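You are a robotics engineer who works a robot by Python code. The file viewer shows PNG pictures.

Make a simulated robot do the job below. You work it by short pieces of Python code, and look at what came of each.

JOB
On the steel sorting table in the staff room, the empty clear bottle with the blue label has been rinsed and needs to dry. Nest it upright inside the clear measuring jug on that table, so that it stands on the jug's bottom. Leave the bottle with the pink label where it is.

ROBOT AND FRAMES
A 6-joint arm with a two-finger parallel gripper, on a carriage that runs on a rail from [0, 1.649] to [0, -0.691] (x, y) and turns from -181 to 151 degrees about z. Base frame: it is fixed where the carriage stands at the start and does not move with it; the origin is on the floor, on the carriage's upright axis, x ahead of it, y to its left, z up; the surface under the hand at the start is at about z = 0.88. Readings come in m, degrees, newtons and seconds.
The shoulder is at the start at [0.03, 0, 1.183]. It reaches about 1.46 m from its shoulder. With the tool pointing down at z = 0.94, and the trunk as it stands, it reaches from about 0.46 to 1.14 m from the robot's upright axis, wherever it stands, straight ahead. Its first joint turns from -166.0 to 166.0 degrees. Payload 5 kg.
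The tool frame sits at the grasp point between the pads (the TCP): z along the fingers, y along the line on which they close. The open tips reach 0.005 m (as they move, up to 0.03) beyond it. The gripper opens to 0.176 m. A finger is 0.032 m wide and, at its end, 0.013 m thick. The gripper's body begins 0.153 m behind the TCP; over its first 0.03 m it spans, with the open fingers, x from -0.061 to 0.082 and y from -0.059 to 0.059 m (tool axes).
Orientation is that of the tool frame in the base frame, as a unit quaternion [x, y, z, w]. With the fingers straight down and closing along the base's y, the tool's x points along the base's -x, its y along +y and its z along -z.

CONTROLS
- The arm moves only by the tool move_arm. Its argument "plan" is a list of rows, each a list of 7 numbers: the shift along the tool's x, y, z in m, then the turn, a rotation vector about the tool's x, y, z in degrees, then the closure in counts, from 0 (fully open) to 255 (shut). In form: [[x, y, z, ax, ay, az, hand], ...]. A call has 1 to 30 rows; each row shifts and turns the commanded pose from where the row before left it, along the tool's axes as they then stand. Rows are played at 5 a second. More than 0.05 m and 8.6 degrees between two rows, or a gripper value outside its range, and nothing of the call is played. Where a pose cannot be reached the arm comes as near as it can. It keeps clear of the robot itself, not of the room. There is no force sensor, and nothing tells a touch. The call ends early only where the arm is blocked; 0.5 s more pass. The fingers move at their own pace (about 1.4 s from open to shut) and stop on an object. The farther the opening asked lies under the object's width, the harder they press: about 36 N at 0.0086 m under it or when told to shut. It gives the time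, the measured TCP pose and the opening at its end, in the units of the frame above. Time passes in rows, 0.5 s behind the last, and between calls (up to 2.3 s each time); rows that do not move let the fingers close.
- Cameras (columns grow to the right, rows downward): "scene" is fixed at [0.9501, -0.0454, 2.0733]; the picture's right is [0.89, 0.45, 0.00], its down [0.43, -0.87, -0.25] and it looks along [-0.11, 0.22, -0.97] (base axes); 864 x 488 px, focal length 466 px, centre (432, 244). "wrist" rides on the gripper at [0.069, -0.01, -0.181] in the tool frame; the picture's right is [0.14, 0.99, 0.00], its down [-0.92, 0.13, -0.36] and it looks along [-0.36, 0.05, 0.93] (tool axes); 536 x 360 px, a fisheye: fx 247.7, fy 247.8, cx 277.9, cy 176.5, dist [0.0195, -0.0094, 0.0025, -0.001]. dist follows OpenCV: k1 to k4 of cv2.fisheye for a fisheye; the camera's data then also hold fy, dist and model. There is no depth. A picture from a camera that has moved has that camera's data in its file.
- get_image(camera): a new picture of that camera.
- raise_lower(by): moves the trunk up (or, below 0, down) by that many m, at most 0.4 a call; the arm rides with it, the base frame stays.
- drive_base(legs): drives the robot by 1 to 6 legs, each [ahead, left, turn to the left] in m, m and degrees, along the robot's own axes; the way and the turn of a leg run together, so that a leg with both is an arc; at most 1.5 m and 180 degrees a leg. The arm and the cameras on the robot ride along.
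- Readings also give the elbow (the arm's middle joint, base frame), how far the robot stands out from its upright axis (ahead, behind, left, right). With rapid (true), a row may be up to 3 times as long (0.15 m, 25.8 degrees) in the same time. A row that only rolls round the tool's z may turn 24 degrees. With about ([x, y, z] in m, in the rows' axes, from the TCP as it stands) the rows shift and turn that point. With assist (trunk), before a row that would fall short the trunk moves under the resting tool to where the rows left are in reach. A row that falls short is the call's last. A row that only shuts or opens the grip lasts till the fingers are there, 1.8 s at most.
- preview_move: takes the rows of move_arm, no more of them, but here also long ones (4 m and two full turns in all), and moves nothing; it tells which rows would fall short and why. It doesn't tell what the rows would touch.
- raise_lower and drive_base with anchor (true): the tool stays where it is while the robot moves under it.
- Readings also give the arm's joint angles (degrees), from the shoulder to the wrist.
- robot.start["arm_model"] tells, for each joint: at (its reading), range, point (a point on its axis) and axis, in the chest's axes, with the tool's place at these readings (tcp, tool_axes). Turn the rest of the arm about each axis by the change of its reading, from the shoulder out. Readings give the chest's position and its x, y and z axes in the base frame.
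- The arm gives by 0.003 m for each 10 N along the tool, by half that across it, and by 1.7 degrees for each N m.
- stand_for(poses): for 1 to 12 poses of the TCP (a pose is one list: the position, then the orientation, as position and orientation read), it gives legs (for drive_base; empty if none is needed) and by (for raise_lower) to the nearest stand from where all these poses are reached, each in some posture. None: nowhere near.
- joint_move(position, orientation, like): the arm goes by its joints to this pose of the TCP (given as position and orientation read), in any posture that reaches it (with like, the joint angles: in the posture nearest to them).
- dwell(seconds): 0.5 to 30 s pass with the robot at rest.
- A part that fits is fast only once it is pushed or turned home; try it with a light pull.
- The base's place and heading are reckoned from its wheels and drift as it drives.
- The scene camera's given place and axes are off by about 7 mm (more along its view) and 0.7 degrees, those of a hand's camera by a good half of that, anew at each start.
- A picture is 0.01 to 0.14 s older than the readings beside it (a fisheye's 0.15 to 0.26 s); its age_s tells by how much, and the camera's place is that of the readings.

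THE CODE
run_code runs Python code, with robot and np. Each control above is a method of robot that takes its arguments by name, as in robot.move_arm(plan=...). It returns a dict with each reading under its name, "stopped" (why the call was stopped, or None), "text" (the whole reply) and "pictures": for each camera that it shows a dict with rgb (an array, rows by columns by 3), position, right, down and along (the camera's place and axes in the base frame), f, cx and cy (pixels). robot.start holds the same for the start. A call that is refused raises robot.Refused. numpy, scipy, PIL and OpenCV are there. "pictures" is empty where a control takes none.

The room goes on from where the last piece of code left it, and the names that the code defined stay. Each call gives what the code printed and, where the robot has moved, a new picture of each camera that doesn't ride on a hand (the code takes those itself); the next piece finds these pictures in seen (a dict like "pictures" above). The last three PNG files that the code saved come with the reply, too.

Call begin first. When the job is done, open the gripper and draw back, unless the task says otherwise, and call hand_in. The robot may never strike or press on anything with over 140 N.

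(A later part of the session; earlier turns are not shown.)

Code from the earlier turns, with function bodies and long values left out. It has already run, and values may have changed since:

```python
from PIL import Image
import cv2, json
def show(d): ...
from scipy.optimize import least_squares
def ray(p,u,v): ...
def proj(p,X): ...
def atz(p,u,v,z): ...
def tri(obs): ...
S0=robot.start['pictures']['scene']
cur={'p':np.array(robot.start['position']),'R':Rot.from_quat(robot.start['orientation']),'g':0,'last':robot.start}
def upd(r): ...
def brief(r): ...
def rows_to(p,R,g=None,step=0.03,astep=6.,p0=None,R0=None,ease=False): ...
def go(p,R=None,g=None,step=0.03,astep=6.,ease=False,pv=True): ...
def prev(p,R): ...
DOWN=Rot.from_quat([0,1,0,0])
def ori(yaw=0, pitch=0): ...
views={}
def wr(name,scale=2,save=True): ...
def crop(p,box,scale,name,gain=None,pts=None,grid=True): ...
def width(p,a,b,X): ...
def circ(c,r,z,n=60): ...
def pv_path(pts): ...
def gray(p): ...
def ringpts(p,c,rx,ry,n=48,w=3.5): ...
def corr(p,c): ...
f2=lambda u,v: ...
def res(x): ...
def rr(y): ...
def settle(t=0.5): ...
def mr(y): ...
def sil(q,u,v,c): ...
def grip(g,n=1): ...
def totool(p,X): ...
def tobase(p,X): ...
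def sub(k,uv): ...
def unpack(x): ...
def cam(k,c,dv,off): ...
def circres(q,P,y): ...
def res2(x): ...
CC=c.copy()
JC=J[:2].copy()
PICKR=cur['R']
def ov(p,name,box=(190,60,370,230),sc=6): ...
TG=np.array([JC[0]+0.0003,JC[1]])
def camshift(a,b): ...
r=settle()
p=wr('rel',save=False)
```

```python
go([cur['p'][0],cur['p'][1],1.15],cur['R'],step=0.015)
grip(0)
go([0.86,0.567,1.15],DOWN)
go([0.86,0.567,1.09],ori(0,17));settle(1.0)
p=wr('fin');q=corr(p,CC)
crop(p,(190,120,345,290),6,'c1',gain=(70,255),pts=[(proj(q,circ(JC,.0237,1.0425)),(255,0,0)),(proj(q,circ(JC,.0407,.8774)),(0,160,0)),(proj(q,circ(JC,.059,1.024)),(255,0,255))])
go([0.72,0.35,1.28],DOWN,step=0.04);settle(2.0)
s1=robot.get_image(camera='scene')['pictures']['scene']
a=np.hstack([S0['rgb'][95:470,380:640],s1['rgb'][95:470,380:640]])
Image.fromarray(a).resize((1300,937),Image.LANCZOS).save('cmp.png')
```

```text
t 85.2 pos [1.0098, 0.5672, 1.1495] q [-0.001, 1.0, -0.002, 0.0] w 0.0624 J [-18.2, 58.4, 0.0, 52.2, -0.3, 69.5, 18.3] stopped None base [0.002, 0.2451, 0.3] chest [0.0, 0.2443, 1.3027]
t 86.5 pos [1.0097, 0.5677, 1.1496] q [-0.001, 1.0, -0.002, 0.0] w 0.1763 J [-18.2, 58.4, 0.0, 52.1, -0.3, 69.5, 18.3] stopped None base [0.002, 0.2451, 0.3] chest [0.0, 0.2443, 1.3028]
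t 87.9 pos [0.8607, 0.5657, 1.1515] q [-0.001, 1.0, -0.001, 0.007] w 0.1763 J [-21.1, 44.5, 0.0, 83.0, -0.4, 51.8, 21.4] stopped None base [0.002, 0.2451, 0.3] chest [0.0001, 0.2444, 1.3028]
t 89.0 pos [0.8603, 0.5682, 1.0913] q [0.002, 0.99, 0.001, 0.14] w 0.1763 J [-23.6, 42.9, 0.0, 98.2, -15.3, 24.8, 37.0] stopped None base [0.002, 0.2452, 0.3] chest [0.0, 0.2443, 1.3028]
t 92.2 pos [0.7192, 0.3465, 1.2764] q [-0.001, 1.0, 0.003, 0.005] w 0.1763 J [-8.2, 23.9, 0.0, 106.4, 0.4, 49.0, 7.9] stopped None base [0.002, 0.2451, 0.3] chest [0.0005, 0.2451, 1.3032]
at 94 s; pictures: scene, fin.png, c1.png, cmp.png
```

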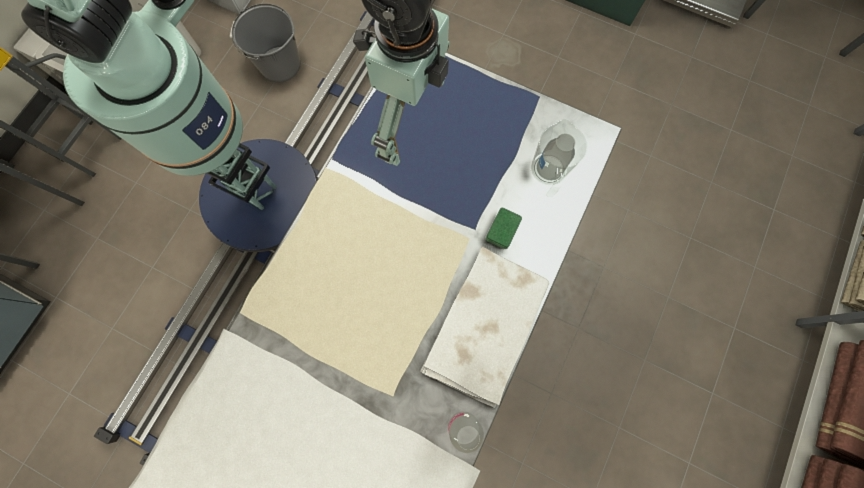

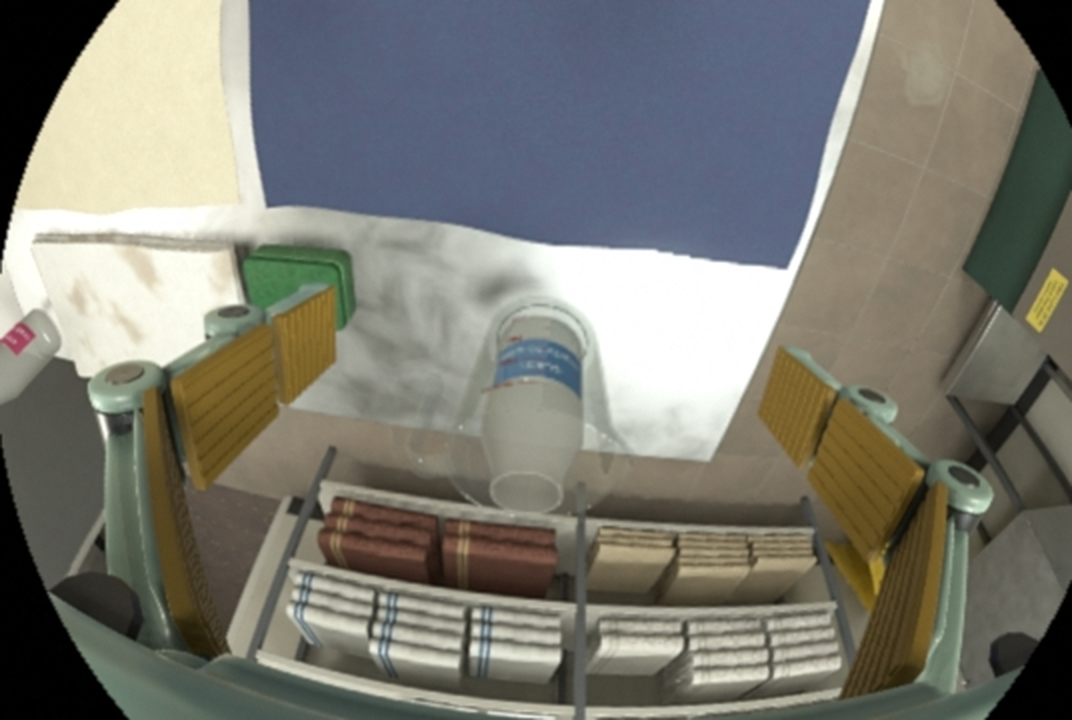

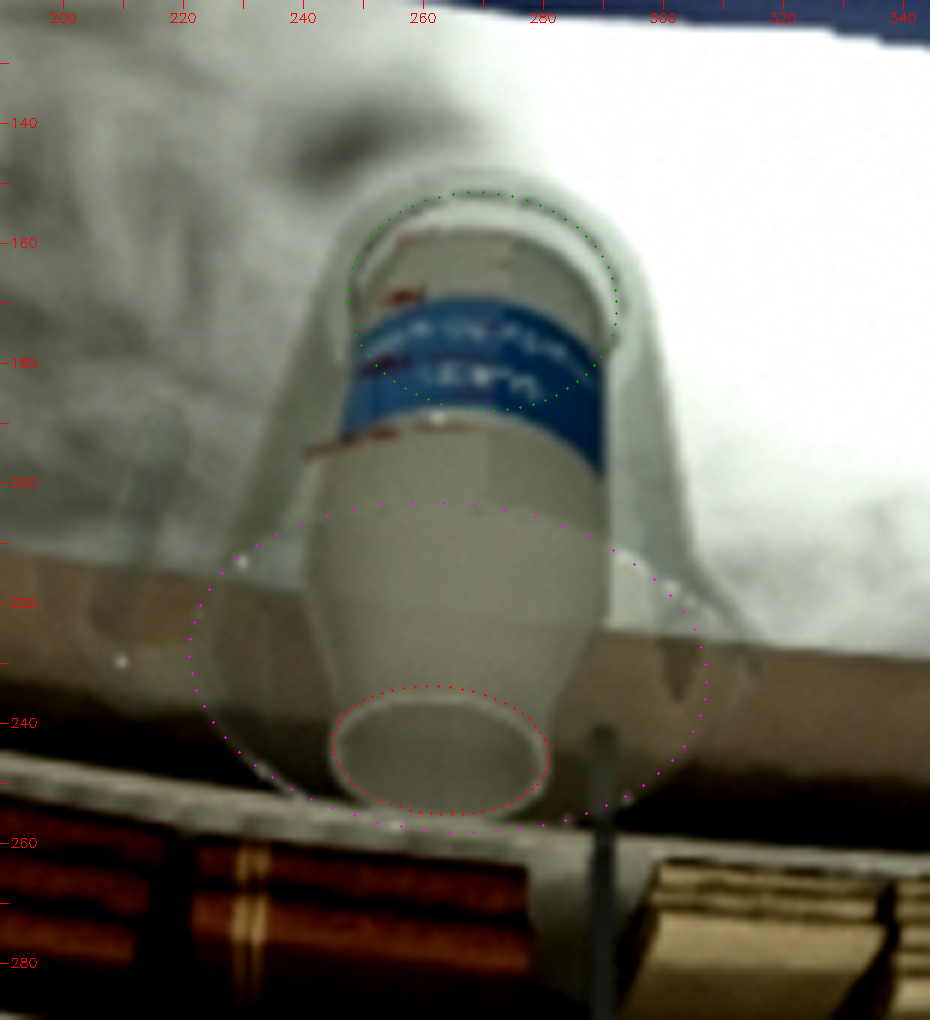

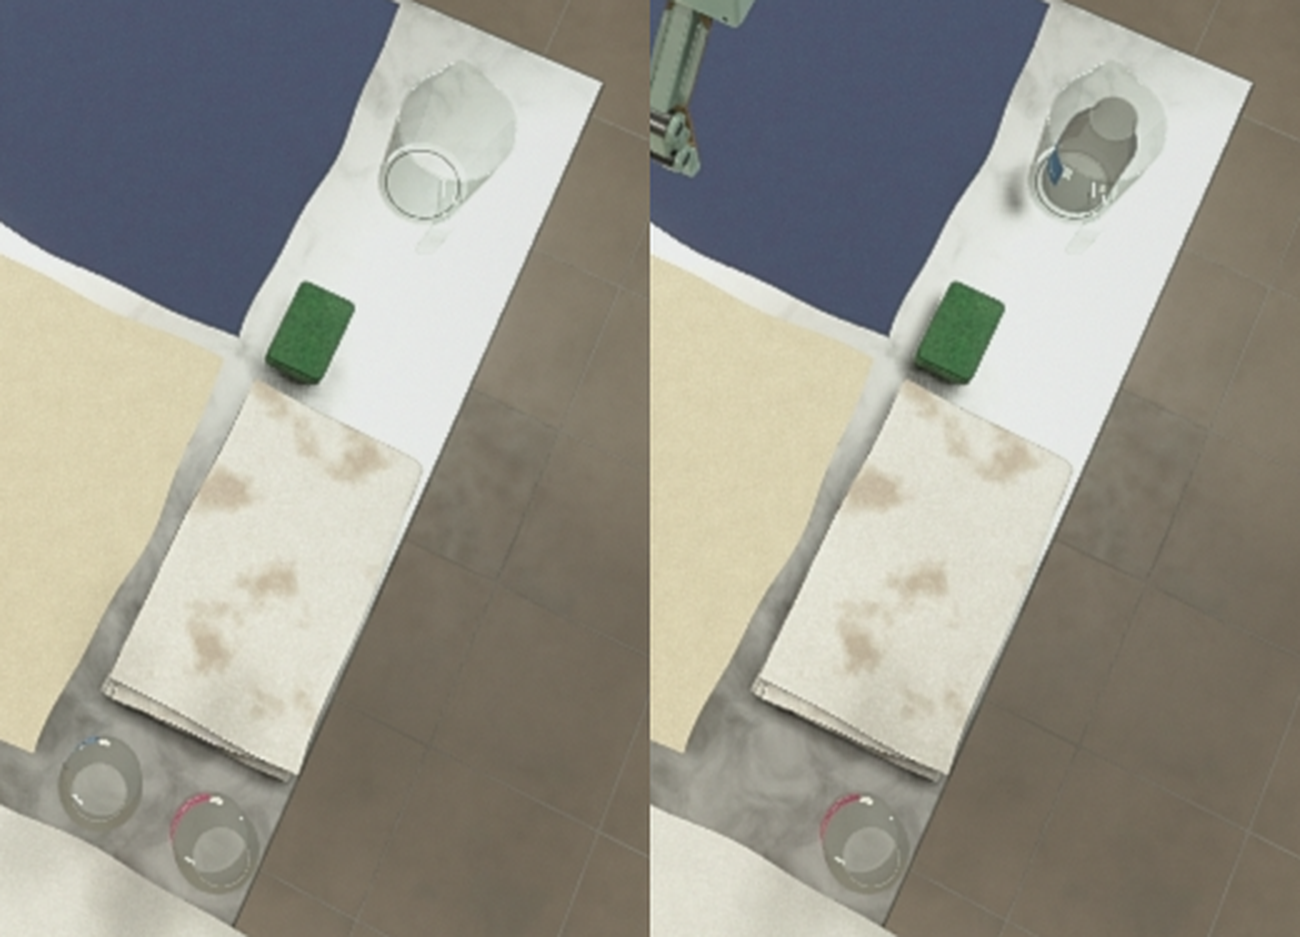

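Request:
hand_in()

```text
Handed in.
```

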